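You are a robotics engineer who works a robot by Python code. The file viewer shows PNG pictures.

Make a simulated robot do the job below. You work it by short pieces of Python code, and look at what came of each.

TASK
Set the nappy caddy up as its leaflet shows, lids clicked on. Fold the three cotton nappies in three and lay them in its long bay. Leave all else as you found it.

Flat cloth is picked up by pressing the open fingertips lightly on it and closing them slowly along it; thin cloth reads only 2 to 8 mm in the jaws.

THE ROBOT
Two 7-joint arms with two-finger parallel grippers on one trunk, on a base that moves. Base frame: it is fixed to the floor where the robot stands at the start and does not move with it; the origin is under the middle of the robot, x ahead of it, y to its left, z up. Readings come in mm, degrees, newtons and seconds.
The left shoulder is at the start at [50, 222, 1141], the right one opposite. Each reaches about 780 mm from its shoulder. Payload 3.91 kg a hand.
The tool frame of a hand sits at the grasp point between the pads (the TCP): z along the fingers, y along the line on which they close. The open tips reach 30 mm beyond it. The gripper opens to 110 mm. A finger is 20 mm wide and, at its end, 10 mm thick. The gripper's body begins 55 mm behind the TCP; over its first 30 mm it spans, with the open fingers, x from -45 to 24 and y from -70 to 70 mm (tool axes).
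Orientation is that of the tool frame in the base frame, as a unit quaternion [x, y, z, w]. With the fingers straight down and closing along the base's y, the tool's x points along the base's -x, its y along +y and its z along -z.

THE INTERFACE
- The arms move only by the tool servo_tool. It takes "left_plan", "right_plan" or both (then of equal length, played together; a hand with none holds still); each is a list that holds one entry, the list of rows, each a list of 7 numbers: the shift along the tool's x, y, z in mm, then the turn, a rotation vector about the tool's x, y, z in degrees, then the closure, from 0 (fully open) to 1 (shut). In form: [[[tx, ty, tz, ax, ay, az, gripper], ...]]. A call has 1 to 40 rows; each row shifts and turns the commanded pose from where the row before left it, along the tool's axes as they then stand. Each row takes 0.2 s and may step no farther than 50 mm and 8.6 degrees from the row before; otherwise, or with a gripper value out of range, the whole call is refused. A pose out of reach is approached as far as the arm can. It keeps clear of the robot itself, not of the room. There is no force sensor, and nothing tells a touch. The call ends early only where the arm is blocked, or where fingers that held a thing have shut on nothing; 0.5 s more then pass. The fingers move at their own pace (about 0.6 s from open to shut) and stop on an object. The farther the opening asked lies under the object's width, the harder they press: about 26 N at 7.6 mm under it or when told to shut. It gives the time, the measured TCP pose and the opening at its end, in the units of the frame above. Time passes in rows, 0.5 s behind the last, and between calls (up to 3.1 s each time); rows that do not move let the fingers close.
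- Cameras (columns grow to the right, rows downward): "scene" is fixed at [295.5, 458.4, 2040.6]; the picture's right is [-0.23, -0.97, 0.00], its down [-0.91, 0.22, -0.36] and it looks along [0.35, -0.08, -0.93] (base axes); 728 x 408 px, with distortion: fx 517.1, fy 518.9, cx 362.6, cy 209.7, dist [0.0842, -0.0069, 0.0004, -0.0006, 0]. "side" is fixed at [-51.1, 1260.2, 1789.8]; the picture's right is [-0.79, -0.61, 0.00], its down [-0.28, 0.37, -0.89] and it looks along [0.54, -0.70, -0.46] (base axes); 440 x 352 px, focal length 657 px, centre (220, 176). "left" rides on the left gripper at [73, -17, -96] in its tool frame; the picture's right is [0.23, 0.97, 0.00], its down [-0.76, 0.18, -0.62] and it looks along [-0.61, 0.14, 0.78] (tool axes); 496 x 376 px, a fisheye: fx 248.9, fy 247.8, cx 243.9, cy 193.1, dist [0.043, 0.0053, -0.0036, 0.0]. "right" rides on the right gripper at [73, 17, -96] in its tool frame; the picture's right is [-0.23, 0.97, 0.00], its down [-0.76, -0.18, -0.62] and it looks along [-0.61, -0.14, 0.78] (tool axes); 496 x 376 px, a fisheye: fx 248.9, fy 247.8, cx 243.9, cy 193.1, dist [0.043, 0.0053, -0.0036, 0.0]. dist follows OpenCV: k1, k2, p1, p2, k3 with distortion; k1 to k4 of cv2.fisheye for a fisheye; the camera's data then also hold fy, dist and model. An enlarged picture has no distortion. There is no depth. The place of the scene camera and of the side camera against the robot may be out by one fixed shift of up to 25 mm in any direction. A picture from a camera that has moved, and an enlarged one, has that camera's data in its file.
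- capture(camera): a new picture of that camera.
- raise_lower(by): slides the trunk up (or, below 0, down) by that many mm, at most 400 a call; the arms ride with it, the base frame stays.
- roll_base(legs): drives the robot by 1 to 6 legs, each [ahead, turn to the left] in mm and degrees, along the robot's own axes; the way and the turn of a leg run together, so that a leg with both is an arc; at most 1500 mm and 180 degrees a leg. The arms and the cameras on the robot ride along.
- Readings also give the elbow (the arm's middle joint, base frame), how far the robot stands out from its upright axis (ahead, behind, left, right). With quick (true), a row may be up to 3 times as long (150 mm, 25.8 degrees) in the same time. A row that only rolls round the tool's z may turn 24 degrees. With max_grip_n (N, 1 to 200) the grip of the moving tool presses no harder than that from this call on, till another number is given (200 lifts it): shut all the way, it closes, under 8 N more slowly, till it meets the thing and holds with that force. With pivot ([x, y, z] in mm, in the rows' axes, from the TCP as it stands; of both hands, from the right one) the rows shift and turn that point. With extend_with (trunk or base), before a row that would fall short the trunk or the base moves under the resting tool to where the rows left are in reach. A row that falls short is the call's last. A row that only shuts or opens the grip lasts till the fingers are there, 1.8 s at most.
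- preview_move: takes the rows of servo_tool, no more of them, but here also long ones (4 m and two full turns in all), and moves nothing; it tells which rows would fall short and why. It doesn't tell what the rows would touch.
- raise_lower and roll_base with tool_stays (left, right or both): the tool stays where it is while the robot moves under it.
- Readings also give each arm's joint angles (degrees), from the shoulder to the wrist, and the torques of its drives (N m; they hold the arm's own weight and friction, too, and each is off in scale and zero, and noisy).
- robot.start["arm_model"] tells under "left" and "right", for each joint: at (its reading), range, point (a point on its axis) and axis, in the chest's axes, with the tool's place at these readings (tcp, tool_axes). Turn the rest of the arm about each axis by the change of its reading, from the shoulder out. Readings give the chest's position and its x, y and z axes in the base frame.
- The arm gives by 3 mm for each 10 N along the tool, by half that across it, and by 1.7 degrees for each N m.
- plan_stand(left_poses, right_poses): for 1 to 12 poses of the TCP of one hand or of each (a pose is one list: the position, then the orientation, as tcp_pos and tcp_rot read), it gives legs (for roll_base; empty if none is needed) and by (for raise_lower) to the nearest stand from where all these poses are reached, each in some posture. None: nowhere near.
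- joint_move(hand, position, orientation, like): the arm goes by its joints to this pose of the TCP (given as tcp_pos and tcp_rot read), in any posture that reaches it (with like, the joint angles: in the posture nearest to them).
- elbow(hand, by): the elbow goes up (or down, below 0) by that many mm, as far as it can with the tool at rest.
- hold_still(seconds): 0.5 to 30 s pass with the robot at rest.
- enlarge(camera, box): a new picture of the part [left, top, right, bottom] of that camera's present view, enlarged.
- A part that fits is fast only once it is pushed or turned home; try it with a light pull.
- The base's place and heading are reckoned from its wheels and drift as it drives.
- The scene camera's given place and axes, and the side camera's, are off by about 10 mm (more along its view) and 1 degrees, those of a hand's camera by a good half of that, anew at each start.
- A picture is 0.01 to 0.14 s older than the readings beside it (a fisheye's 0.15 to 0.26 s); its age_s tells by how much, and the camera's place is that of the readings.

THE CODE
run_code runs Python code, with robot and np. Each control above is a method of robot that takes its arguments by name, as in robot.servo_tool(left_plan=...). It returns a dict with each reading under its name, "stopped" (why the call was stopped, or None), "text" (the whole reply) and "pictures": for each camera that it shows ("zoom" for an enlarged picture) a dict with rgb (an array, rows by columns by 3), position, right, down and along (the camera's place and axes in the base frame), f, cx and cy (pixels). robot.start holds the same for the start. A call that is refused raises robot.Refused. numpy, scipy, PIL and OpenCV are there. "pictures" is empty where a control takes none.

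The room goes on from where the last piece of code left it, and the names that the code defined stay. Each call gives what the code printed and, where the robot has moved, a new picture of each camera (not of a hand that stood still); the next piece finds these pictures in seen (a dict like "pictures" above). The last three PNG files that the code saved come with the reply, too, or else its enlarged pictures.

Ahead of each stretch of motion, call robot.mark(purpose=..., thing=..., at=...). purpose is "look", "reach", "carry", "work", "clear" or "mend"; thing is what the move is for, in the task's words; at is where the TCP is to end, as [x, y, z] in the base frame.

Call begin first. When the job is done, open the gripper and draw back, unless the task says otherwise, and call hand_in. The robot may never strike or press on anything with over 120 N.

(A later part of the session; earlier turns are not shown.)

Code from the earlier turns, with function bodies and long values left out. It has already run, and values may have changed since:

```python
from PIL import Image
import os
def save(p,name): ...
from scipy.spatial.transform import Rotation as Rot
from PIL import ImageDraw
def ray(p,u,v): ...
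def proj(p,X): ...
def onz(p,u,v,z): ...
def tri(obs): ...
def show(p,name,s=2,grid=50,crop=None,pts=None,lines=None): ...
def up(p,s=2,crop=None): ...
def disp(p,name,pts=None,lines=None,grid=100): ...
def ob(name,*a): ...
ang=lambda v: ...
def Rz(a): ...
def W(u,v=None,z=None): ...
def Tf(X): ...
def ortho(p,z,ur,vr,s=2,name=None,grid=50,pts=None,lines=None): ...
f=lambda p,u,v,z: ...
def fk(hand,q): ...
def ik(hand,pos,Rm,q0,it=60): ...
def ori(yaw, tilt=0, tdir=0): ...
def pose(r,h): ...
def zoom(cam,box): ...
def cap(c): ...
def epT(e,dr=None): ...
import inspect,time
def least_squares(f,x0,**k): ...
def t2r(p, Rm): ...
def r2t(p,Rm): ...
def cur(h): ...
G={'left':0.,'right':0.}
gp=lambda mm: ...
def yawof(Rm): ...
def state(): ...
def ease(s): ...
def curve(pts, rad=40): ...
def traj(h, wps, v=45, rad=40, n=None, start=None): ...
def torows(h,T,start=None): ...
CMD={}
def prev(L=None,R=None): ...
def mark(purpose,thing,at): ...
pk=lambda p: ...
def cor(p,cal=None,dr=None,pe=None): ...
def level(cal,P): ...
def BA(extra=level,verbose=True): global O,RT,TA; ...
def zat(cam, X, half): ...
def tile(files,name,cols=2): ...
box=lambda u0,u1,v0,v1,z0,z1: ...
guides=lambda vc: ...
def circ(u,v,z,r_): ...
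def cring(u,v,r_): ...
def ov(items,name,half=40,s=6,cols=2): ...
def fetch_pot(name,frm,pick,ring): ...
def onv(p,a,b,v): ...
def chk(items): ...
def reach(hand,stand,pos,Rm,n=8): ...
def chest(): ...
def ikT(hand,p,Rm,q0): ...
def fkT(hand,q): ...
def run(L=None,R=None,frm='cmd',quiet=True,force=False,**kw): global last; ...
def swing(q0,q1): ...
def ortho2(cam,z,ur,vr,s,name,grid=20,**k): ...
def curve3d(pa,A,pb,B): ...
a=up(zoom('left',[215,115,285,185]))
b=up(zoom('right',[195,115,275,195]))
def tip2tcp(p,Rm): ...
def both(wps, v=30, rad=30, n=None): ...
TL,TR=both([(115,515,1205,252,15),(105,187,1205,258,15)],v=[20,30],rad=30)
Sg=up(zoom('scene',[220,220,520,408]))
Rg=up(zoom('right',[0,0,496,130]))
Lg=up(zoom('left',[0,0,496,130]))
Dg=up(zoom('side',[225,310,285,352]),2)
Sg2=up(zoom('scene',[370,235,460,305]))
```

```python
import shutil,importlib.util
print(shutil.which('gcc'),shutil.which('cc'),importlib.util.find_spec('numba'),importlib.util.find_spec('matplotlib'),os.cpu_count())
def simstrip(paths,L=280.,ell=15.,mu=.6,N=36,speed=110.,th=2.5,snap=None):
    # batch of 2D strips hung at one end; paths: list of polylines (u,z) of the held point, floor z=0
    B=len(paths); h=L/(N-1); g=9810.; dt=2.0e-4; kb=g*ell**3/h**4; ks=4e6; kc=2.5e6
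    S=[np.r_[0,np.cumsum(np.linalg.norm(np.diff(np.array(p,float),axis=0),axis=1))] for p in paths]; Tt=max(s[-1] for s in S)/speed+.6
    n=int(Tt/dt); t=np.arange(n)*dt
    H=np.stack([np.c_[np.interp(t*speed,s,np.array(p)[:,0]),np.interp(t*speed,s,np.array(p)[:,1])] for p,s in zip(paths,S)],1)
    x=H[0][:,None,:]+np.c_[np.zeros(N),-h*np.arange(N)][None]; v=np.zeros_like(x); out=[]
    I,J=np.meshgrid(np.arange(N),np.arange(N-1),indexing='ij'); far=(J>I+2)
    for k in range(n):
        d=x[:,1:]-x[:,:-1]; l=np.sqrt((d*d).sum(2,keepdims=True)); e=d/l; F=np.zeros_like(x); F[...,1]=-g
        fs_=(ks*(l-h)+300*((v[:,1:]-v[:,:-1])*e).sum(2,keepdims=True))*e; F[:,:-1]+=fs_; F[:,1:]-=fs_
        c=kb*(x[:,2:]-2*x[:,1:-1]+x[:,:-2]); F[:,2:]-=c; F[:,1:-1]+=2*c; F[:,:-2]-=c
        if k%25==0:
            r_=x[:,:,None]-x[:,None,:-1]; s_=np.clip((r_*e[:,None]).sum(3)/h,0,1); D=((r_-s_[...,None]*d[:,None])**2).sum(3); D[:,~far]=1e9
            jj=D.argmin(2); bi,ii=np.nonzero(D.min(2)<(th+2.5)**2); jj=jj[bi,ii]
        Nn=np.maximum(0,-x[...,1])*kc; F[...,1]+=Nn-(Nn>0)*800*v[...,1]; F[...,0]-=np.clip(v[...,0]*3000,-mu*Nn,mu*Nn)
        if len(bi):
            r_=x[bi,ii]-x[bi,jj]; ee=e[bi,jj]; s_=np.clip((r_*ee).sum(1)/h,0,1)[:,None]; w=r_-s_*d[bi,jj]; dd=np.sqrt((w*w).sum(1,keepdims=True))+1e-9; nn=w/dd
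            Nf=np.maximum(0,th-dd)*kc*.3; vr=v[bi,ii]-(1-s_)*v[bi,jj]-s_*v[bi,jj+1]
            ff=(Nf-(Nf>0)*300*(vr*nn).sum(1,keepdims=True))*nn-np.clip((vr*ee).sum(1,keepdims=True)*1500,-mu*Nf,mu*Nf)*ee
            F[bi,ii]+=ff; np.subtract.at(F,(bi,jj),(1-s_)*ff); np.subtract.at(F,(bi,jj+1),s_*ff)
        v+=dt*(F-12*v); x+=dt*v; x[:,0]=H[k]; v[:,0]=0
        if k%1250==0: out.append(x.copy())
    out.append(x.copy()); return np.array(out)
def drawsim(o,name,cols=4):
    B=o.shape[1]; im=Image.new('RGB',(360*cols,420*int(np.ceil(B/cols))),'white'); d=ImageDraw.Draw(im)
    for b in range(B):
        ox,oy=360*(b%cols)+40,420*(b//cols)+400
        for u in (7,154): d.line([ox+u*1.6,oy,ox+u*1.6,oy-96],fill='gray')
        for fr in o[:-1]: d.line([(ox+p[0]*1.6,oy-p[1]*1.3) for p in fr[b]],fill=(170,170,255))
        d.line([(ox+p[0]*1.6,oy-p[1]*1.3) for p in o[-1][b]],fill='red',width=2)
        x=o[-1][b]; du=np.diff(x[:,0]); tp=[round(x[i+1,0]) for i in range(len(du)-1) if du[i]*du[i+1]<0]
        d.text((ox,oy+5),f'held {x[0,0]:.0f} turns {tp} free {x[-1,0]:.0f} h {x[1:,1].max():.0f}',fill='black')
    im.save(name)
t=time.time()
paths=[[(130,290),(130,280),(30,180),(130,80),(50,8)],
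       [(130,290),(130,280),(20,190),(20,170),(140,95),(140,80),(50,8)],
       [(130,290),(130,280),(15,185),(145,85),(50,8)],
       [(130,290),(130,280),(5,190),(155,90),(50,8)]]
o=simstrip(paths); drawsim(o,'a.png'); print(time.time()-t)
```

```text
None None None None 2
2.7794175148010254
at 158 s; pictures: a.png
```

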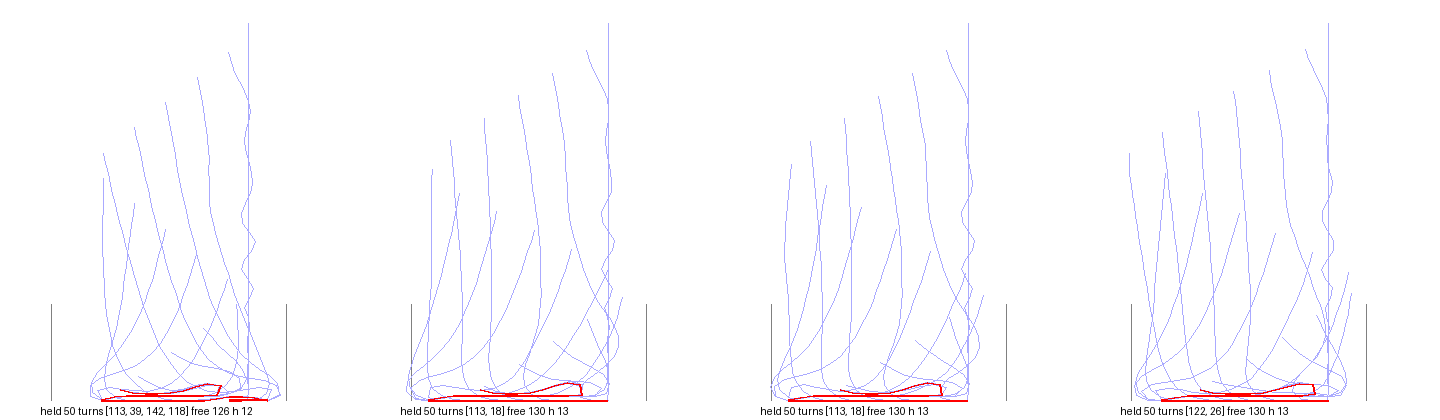

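```python
def zpath(L,u0=128,u1=0,d1=82,u2=140,d2=186,ue=42,ze=8):
    return [(u0+6,L+14),(u0-22,L-6),(u1,L-d1),(u2,L-d2),(u2-25,L-d2-45),(ue,ze)]
ims=[]
for ell in (13,20,27):
    paths=[zpath(280),zpath(280,d1=90),zpath(280,u1=15,d1=85),zpath(280,d2=195)]
    o=simstrip(paths,ell=ell,speed=90.,th=3.5); drawsim(o,f't{ell}.png'); ims.append(f't{ell}.png')
tile(ims,'a.png',1)
```

```text
at 158 s; pictures: a.png
```

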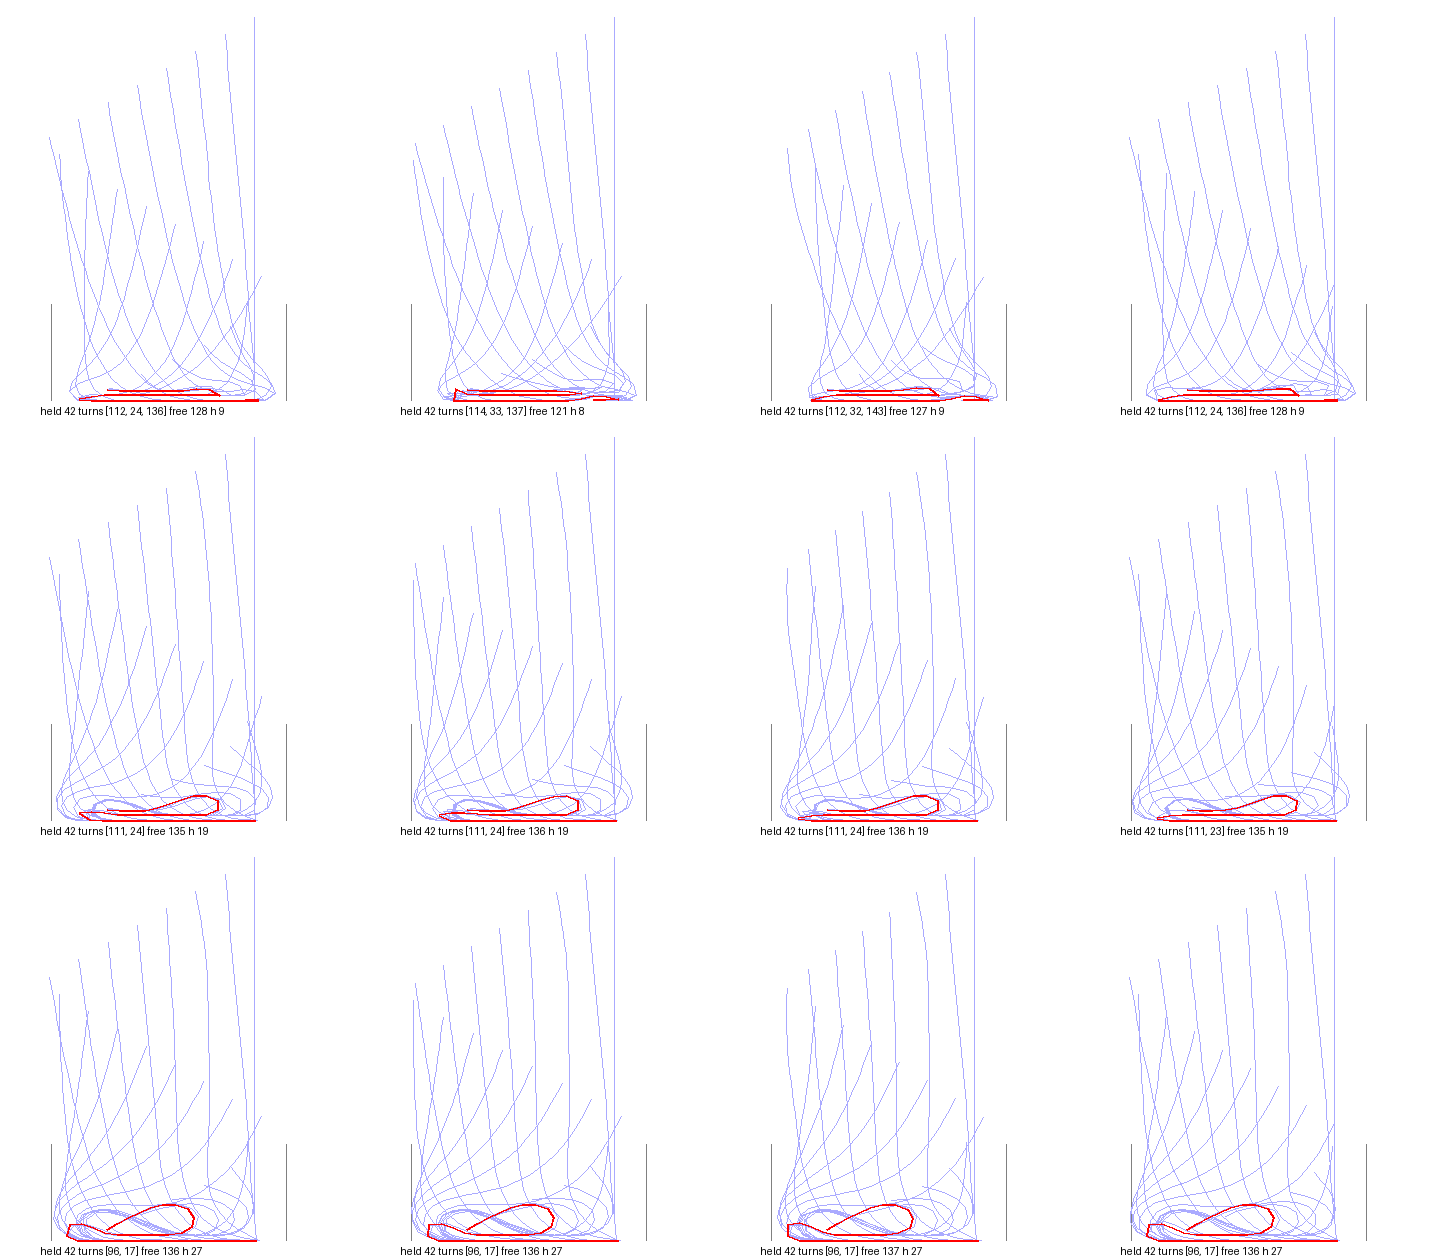

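```python
mark('work','orange nappy',(30,187,1100))
TL,TR=both([(118,187,1172,265,12),(134,187,1150,266,10),(92,187,1116,266,6),(32,187,1078,266,2)],v=[18,14,18,20],rad=[12,10,20])
run(TL,TR)
def baylook(z=855,names=('a.png','b.png','c.png')):
    global Sg,Lg,Rg
    Sg=zoom('scene',[250,225,480,408]); ortho(Sg,z,(-20,190),(-10,385),3.5,names[0],grid=20)
    Lg=up(zoom('left',[100,0,400,60])); Rg=up(zoom('right',[90,0,390,60]))
    disp(Lg,names[1]); disp(Rg,names[2])
baylook()
```

```text
left 13 rows; at [  28.7  320.5 1113.1] off [-2.1  0.5  0.6] [0.0, 0.1, -0.2] gap 2.2 q [109, 9, -87, 103, -72, 92, -3]
right 13 rows; at [  30.8   53.5 1112.6] off [-0.  -0.5  0.1] [0.1, 0.0, -0.2] gap 1.8 q [116, 81, -91, 131, -72, 104, -30]
at 161 s; pictures: scene, right, left, side, a.png, b.png, c.png
```

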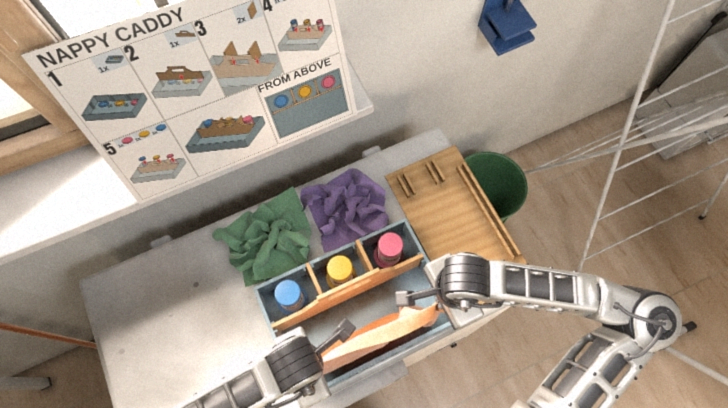

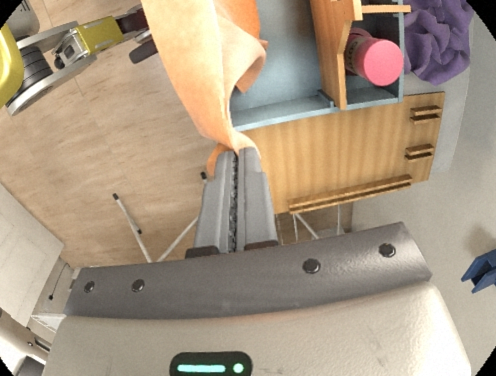

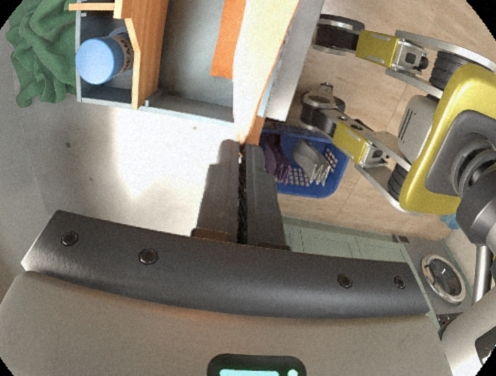

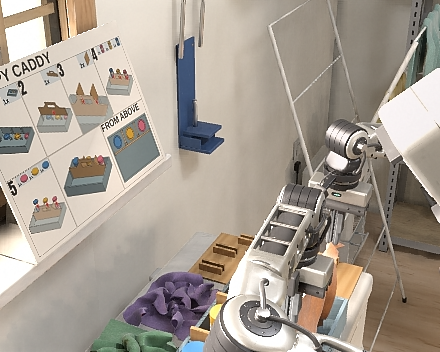

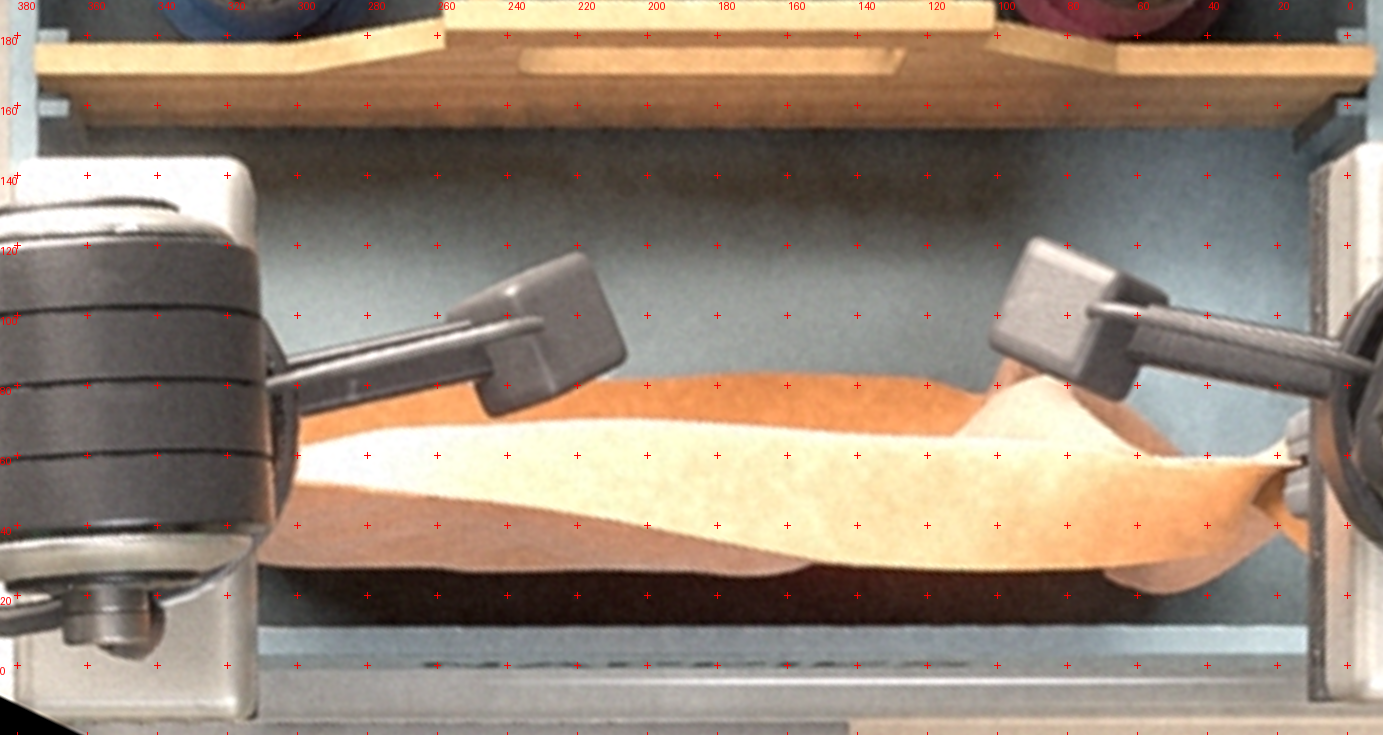

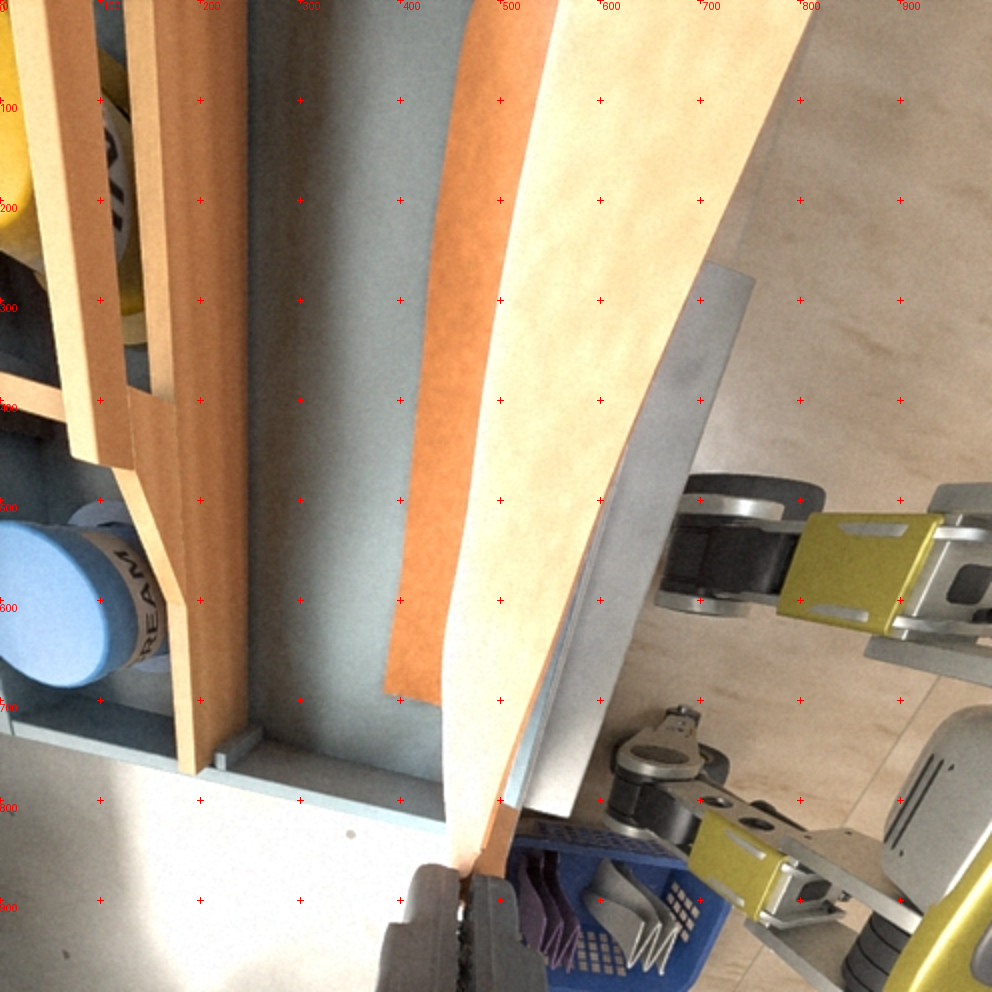

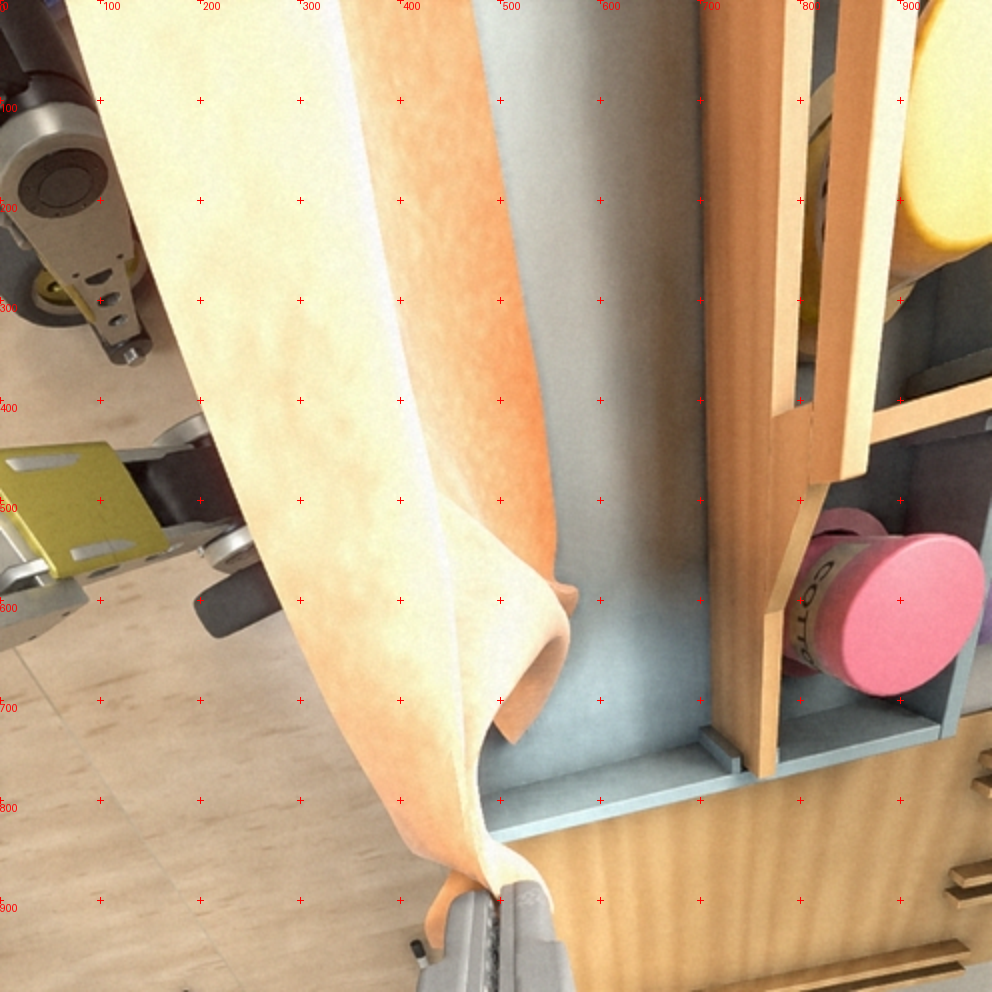

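```python
print('left corner',f(Lg,384,692,853),'edge',f(Lg,430,280,853),f(Lg,465,40,853))
print('right',f(Rg,513,742,853),f(Rg,577,597,853),f(Rg,556,560,853),f(Rg,500,200,853))
a=up(zoom('right',[215,15,285,125])); disp(a,'a.png')
Dg=up(zoom('side',[300,225,370,345]),3); disp(Dg,'b.png')
Sg2=up(zoom('scene',[385,285,465,345])); disp(Sg2,'c.png')
```

```text
left corner [ 80.4 329.2 853. ] edge [ 82.5 177.4 853. ] [ 80.5 122.5 853. ]
right [ 38.5  31.6 853. ] [ 86.8  92.7 853. ] [ 79.2 110.2 853. ] [ 79. 223. 853.]
at 161 s; pictures: a.png, b.png, c.png
```

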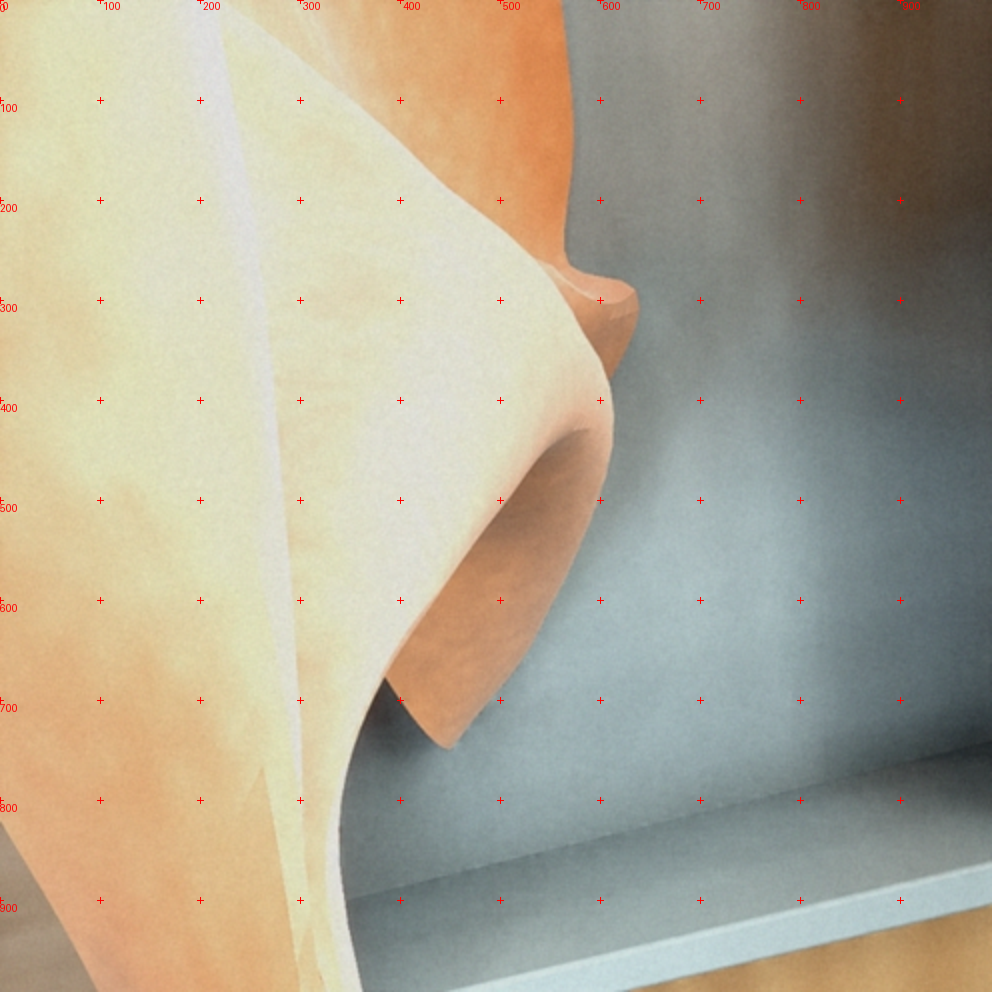

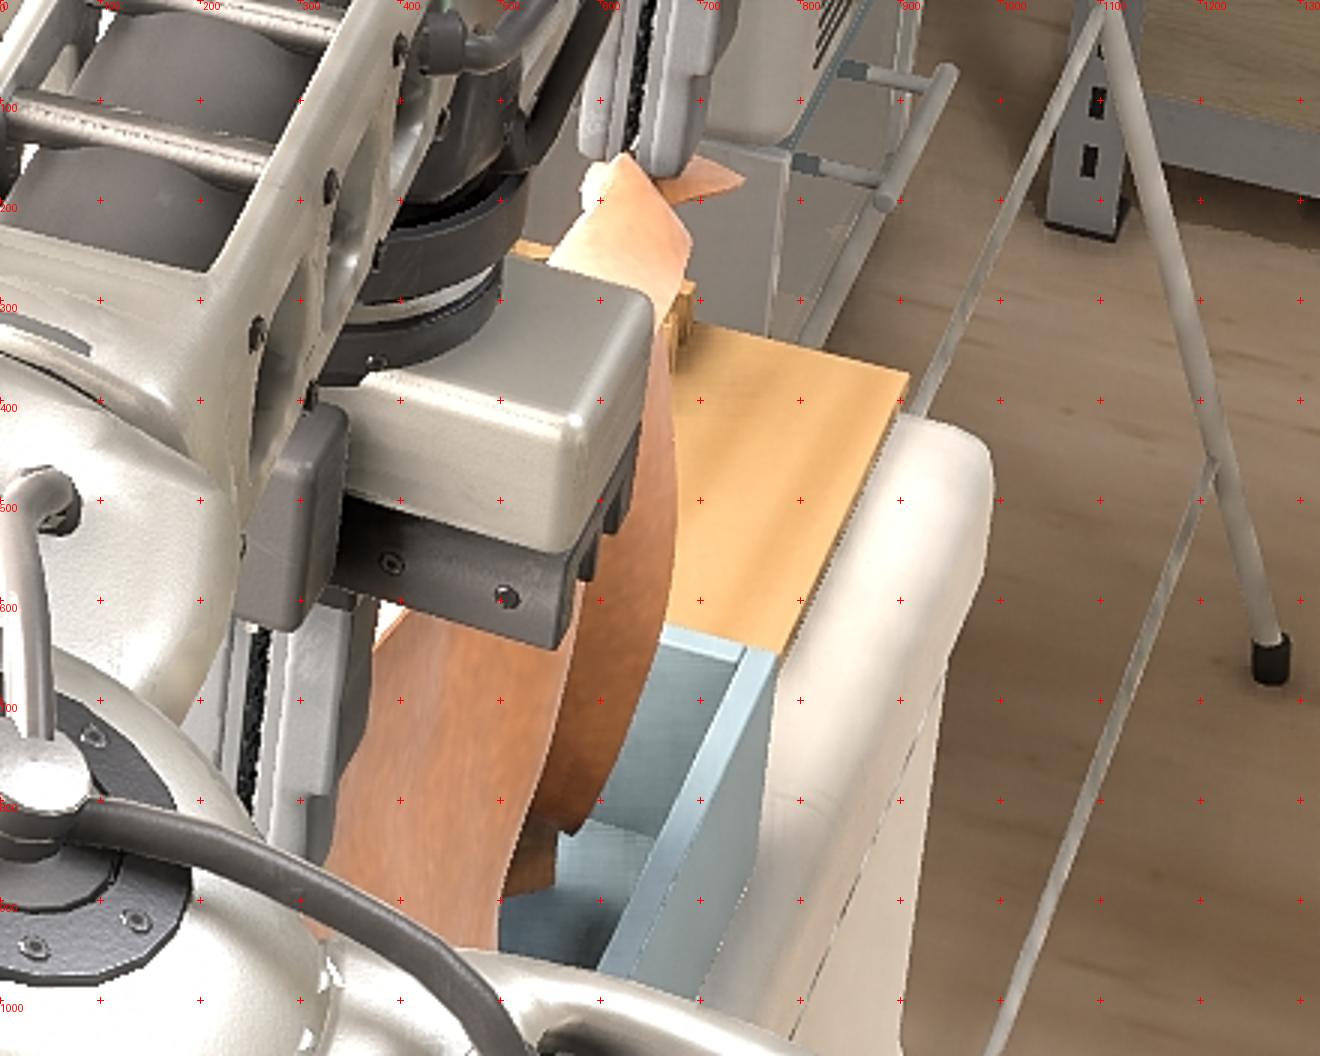

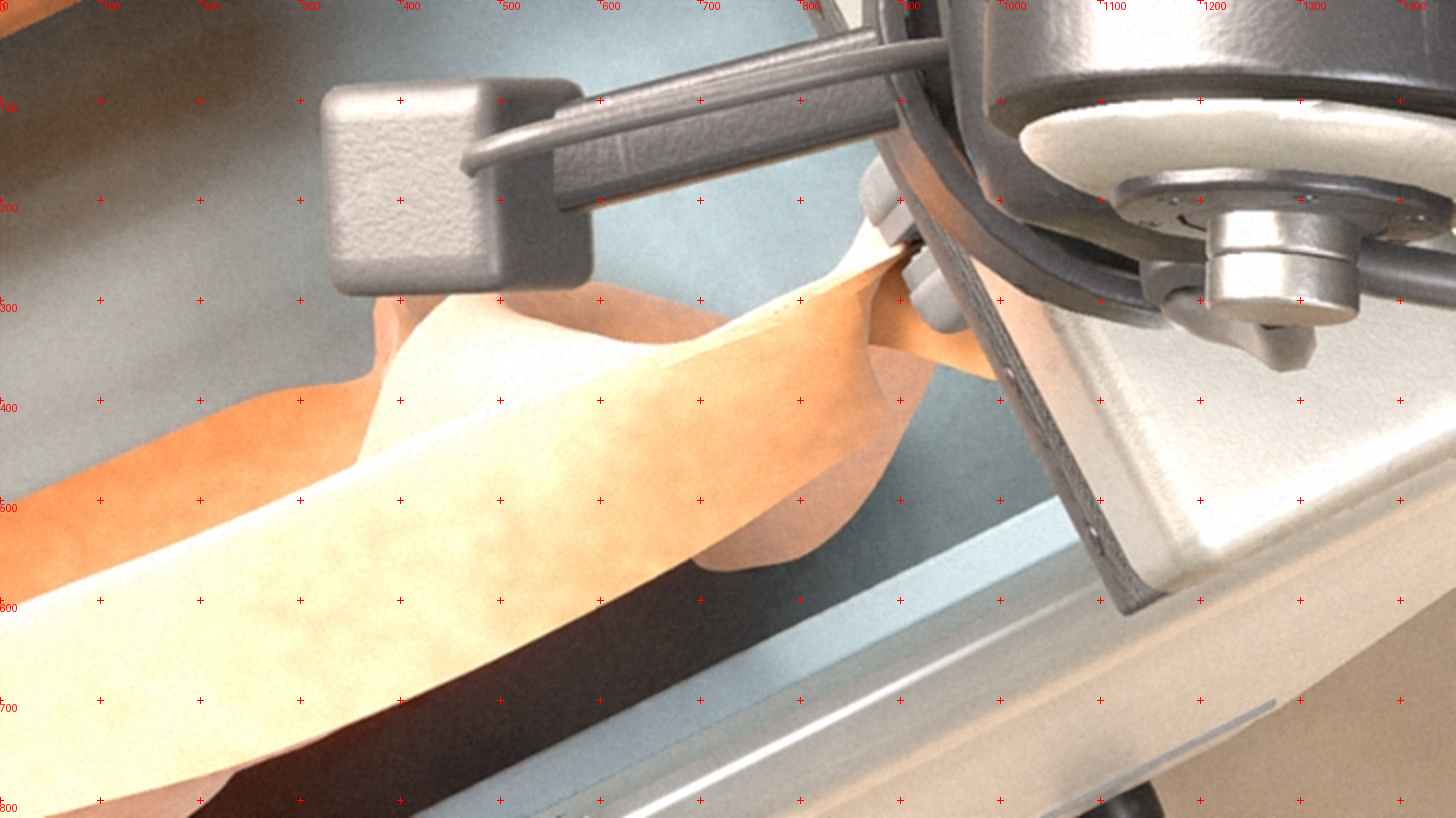

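```python
def simstrip(paths,L=270.,ell=15.,mu=.6,N=40,speed=90.,th=3.,damp=4.,floor=0.,wall=True,settle=.8):
    B=len(paths); h=L/(N-1); g=9810.; dt=1.5e-4; bc=lambda a:np.broadcast_to(np.array(a,float),(B,))
    ell=bc(ell); mu=bc(mu); floor=bc(floor); kb=(g*ell**3/h**4)[:,None,None]; ks=6e6; kc=3e6
    S=[np.r_[0,np.cumsum(np.linalg.norm(np.diff(np.array(p,float),axis=0),axis=1))] for p in paths]; Tt=max(s[-1] for s in S)/speed+settle
    n=int(Tt/dt); t=np.arange(n)*dt
    H=np.stack([np.c_[np.interp(t*speed,s,np.array(p)[:,0]),np.interp(t*speed,s,np.array(p)[:,1])] for p,s in zip(paths,S)],1)
    from scipy.ndimage import gaussian_filter1d
    H=gaussian_filter1d(H[::100],.12/dt/100,axis=0,mode='nearest'); 
    x=H[0][:,None,:]+np.c_[np.zeros(N),-h*np.arange(N)][None]; v=np.zeros_like(x); out=[]
    I,J=np.meshgrid(np.arange(N),np.arange(N-1),indexing='ij'); far=(J>I+1)|(J<I-2)
    m2=mu[:,None]
    for k in range(n):
        d=x[:,1:]-x[:,:-1]; l=np.sqrt((d*d).sum(2,keepdims=True)); e=d/l; F=np.zeros_like(x); F[...,1]=-g
        fs_=(ks*(l-h)+400*((v[:,1:]-v[:,:-1])*e).sum(2,keepdims=True))*e; F[:,:-1]+=fs_; F[:,1:]-=fs_
        c=kb*(x[:,2:]-2*x[:,1:-1]+x[:,:-2])+30*(v[:,2:]-2*v[:,1:-1]+v[:,:-2]); F[:,2:]-=c; F[:,1:-1]+=2*c; F[:,:-2]-=c
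        if k%30==0:
            r_=x[:,:,None]-x[:,None,:-1]; s_=np.clip((r_*e[:,None]).sum(3)/h,0,1); D=((r_-s_[...,None]*d[:,None])**2).sum(3); D[:,~far]=1e9
            jj=D.argmin(2); bi,ii=np.nonzero(D.min(2)<(th+2.5)**2); jj=jj[bi,ii]
        Nn=np.maximum(0,np.where(x[...,0]>5,floor[:,None],-6)-x[...,1])*kc; F[...,1]+=Nn-(Nn>0)*800*v[...,1]; F[...,0]-=np.clip(v[...,0]*3000,-m2*Nn,m2*Nn)
        if wall:
            for u0,zt,rr_ in((1.5,54.,6.),(160.,126.,6.)):
                w=np.stack([x[...,0]-u0,np.maximum(0,x[...,1]-zt)],2); dd=np.sqrt((w*w).sum(2,keepdims=True))+1e-9; nn=w/dd; Nf=np.maximum(0,rr_-dd)*kc; tt=nn[...,::-1]*[1,-1]
                F+=(Nf-(Nf>0)*500*(v*nn).sum(2,keepdims=True))*nn-np.clip((v*tt).sum(2,keepdims=True)*2000,-m2[...,None]*Nf*.5,m2[...,None]*Nf*.5)*tt
        if len(bi):
            r_=x[bi,ii]-x[bi,jj]; ee=e[bi,jj]; s_=np.clip((r_*ee).sum(1)/h,0,1)[:,None]; w=r_-s_*d[bi,jj]; dd=np.sqrt((w*w).sum(1,keepdims=True))+1e-9; nn=w/dd
            Nf=np.maximum(0,th-dd)*kc*.2; vr=v[bi,ii]-(1-s_)*v[bi,jj]-s_*v[bi,jj+1]
            ff=(Nf-(Nf>0)*200*(vr*nn).sum(1,keepdims=True))*nn-np.clip((vr*ee).sum(1,keepdims=True)*800,-.7*Nf,.7*Nf)*ee
            F[bi,ii]+=ff; np.subtract.at(F,(bi,jj),(1-s_)*ff); np.subtract.at(F,(bi,jj+1),s_*ff)
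        v+=dt*(F-damp*v); x+=dt*v; a=k/100; i0=int(a); i1=min(i0+1,len(H)-1); x[:,0]=H[i0]+(H[i1]-H[i0])*(a-i0); v[:,0]=0
        if k%2000==0: out.append(x.copy())
    out.append(x.copy()); return np.array(out)
def wp(h0=290,a=(70,240),b=(140,185),c=(15,105),e=(103,8)): return [(-20,h0),a,b,c,e]
paths=[wp()]*6+[wp(a=(60,225),b=(140,190))]*6
t=time.time(); o=simstrip(paths,ell=[14,19,24]*4,mu=[.3]*3+[.8]*3+[.3]*3+[.8]*3); drawsim(o,'a.png',cols=3); print(time.time()-t)
```

```text
9.176877737045288
at 161 s; pictures: a.png
```

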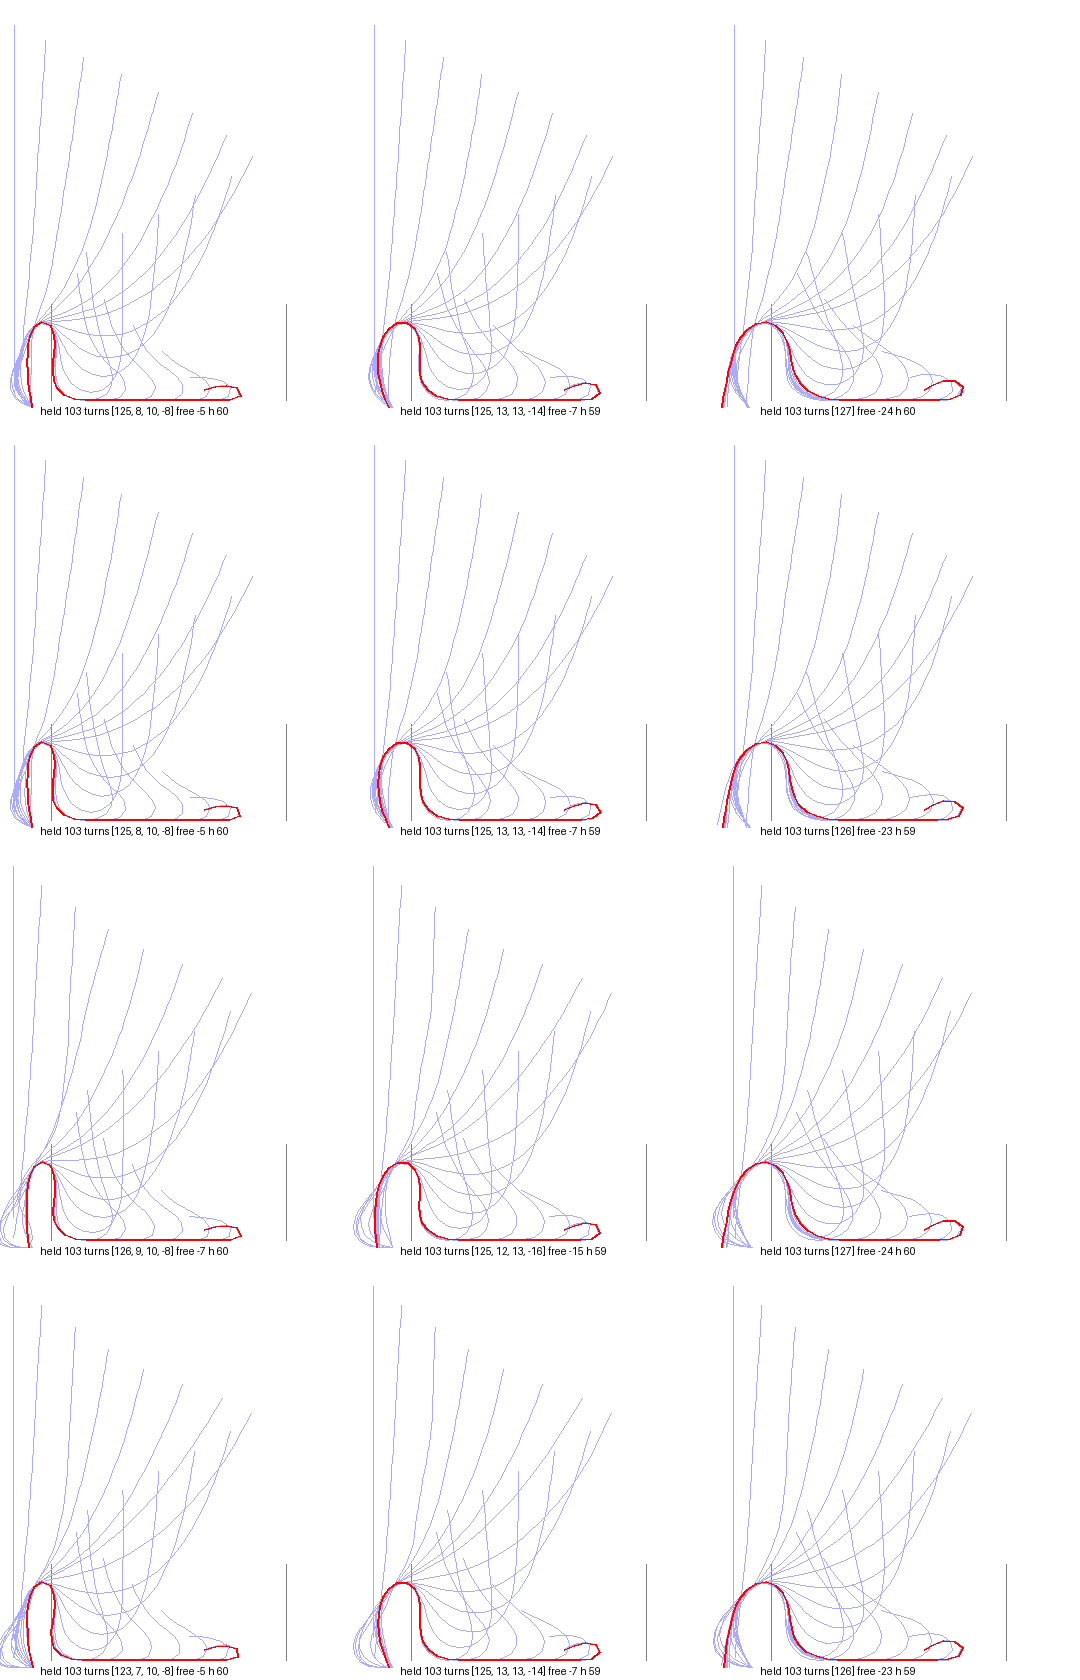

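```python
mark('mend','orange nappy',(138,187,1170))
TL,TR=both([(70,187,1132,269,6),(140,187,1138,271,10)],v=[20,16],rad=[20])
run(TL,TR)
baylook(870)
```

```text
left 10 rows; at [ 133.   321.8 1171.9] off [-1.  -0.7 -0.1] [-0.4, 0.3, -0.3] gap 2.2 q [112, 4, -86, 79, -78, 96, -22]
right 10 rows; at [ 134.6   51.6 1171. ] off [ 0.5  0.1 -1. ] [0.0, 0.0, -0.1] gap 1.8 q [119, 68, -91, 109, -79, 104, -40]
at 166 s; pictures: scene, right, left, side, a.png, b.png, c.png
```

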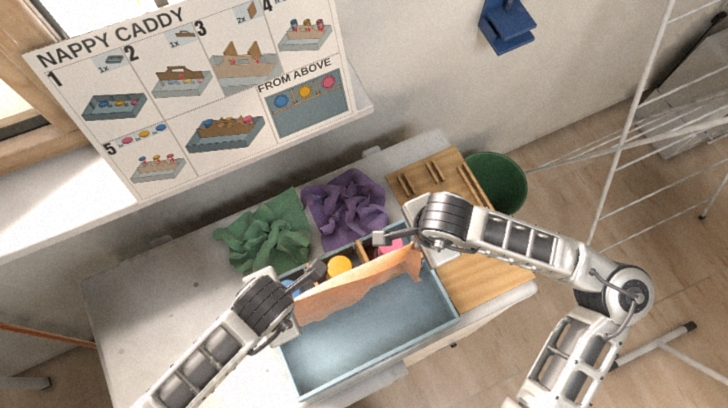

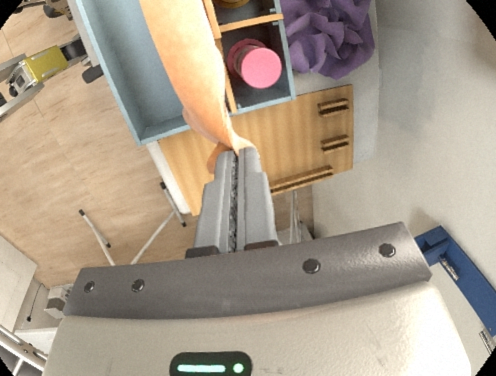

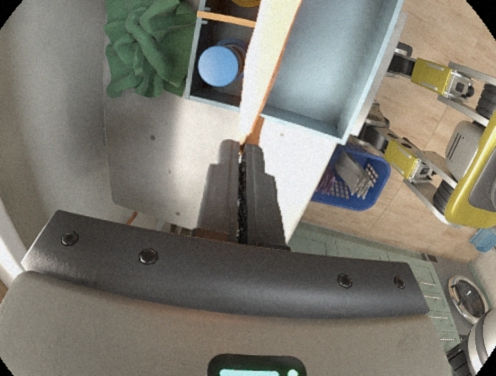

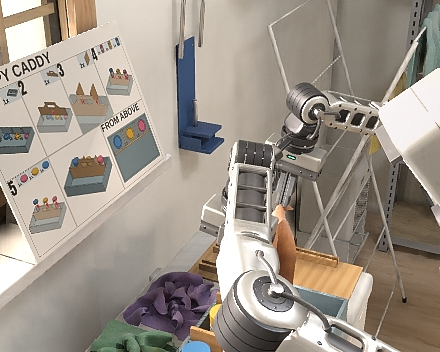

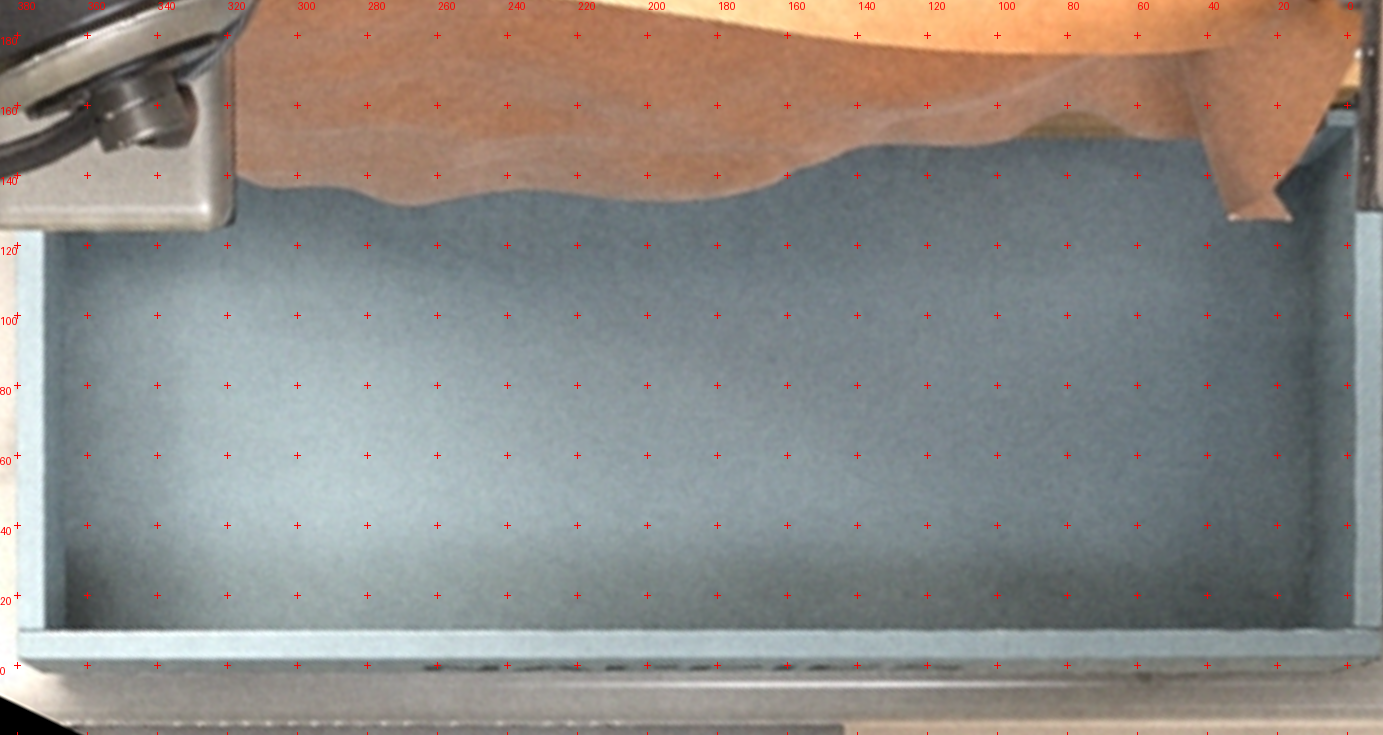

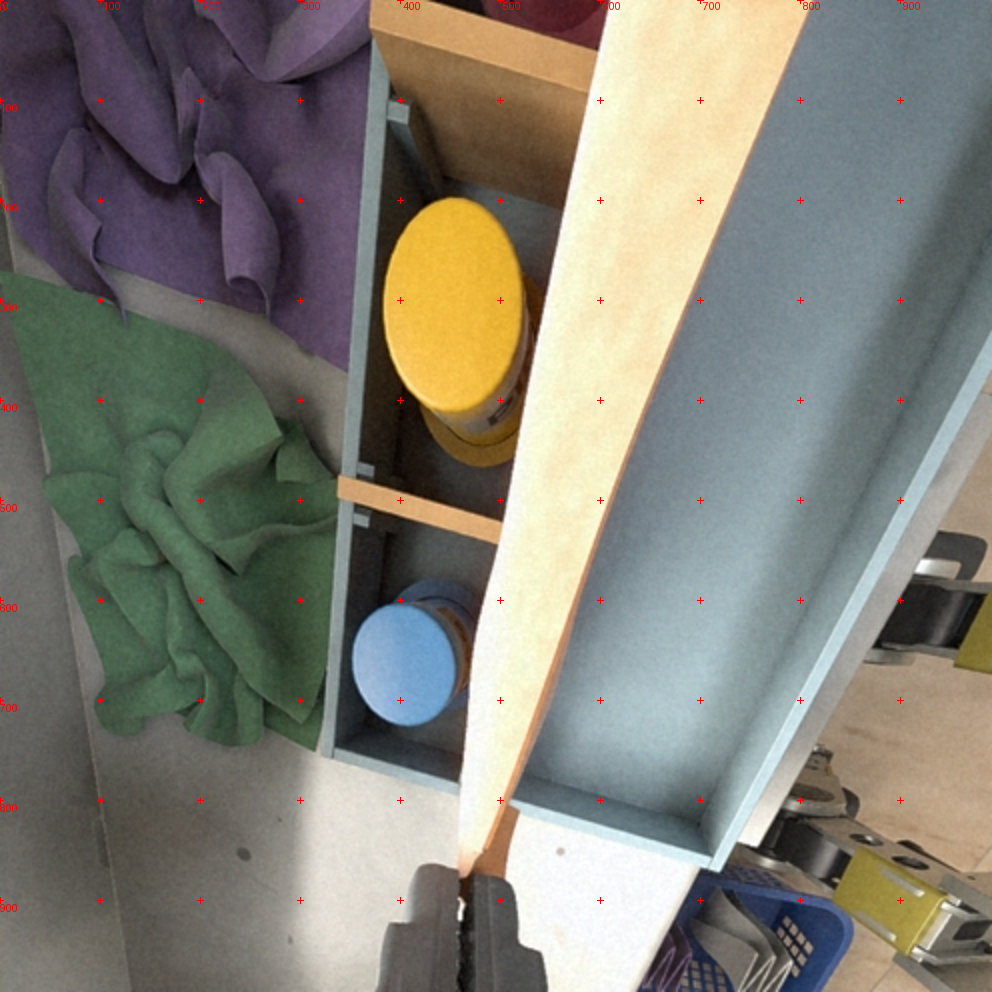

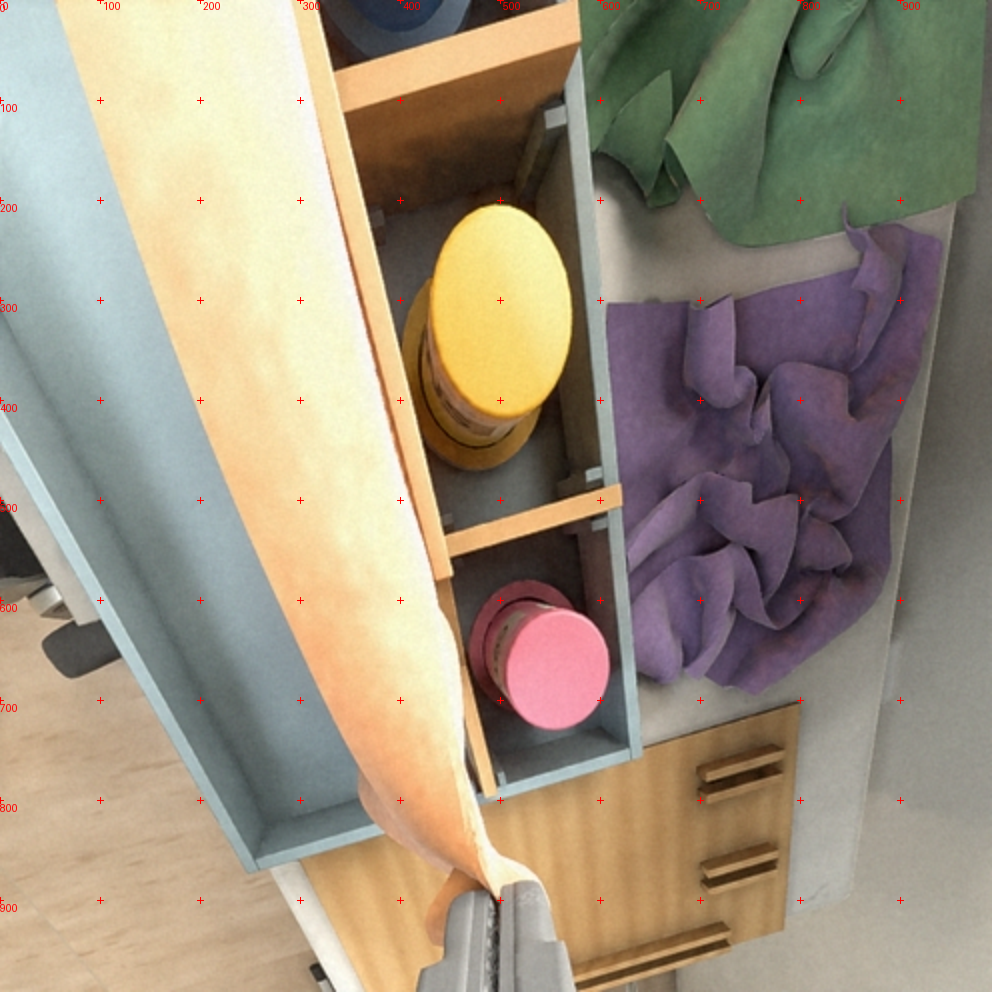

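```python
import inspect
state()
baylook(865)
```

```text
left [ 133.   321.8 1171.9] yaw 89.7 z-axis [0.168, -0.007, -0.986] gap 2.2 q [112.4, 4.2, -85.9, 79.2, -77.9, 95.6, -21.5] tq [12.49, 2.67, 5.24, -1.63, -0.19, -0.01, 0.03]
right [ 134.6   51.6 1171. ] yaw -90.1 z-axis [0.173, -0.0, -0.985] gap 1.8 q [118.9, 68.0, -91.4, 108.9, -78.8, 103.9, -40.5] tq [8.74, -4.73, 5.63, -4.27, -0.2, 0.06, 0.16]
t 163.9 chest [67.5, 441.7, 1190.6] stopped None
at 166 s; pictures: a.png, b.png, c.png
```

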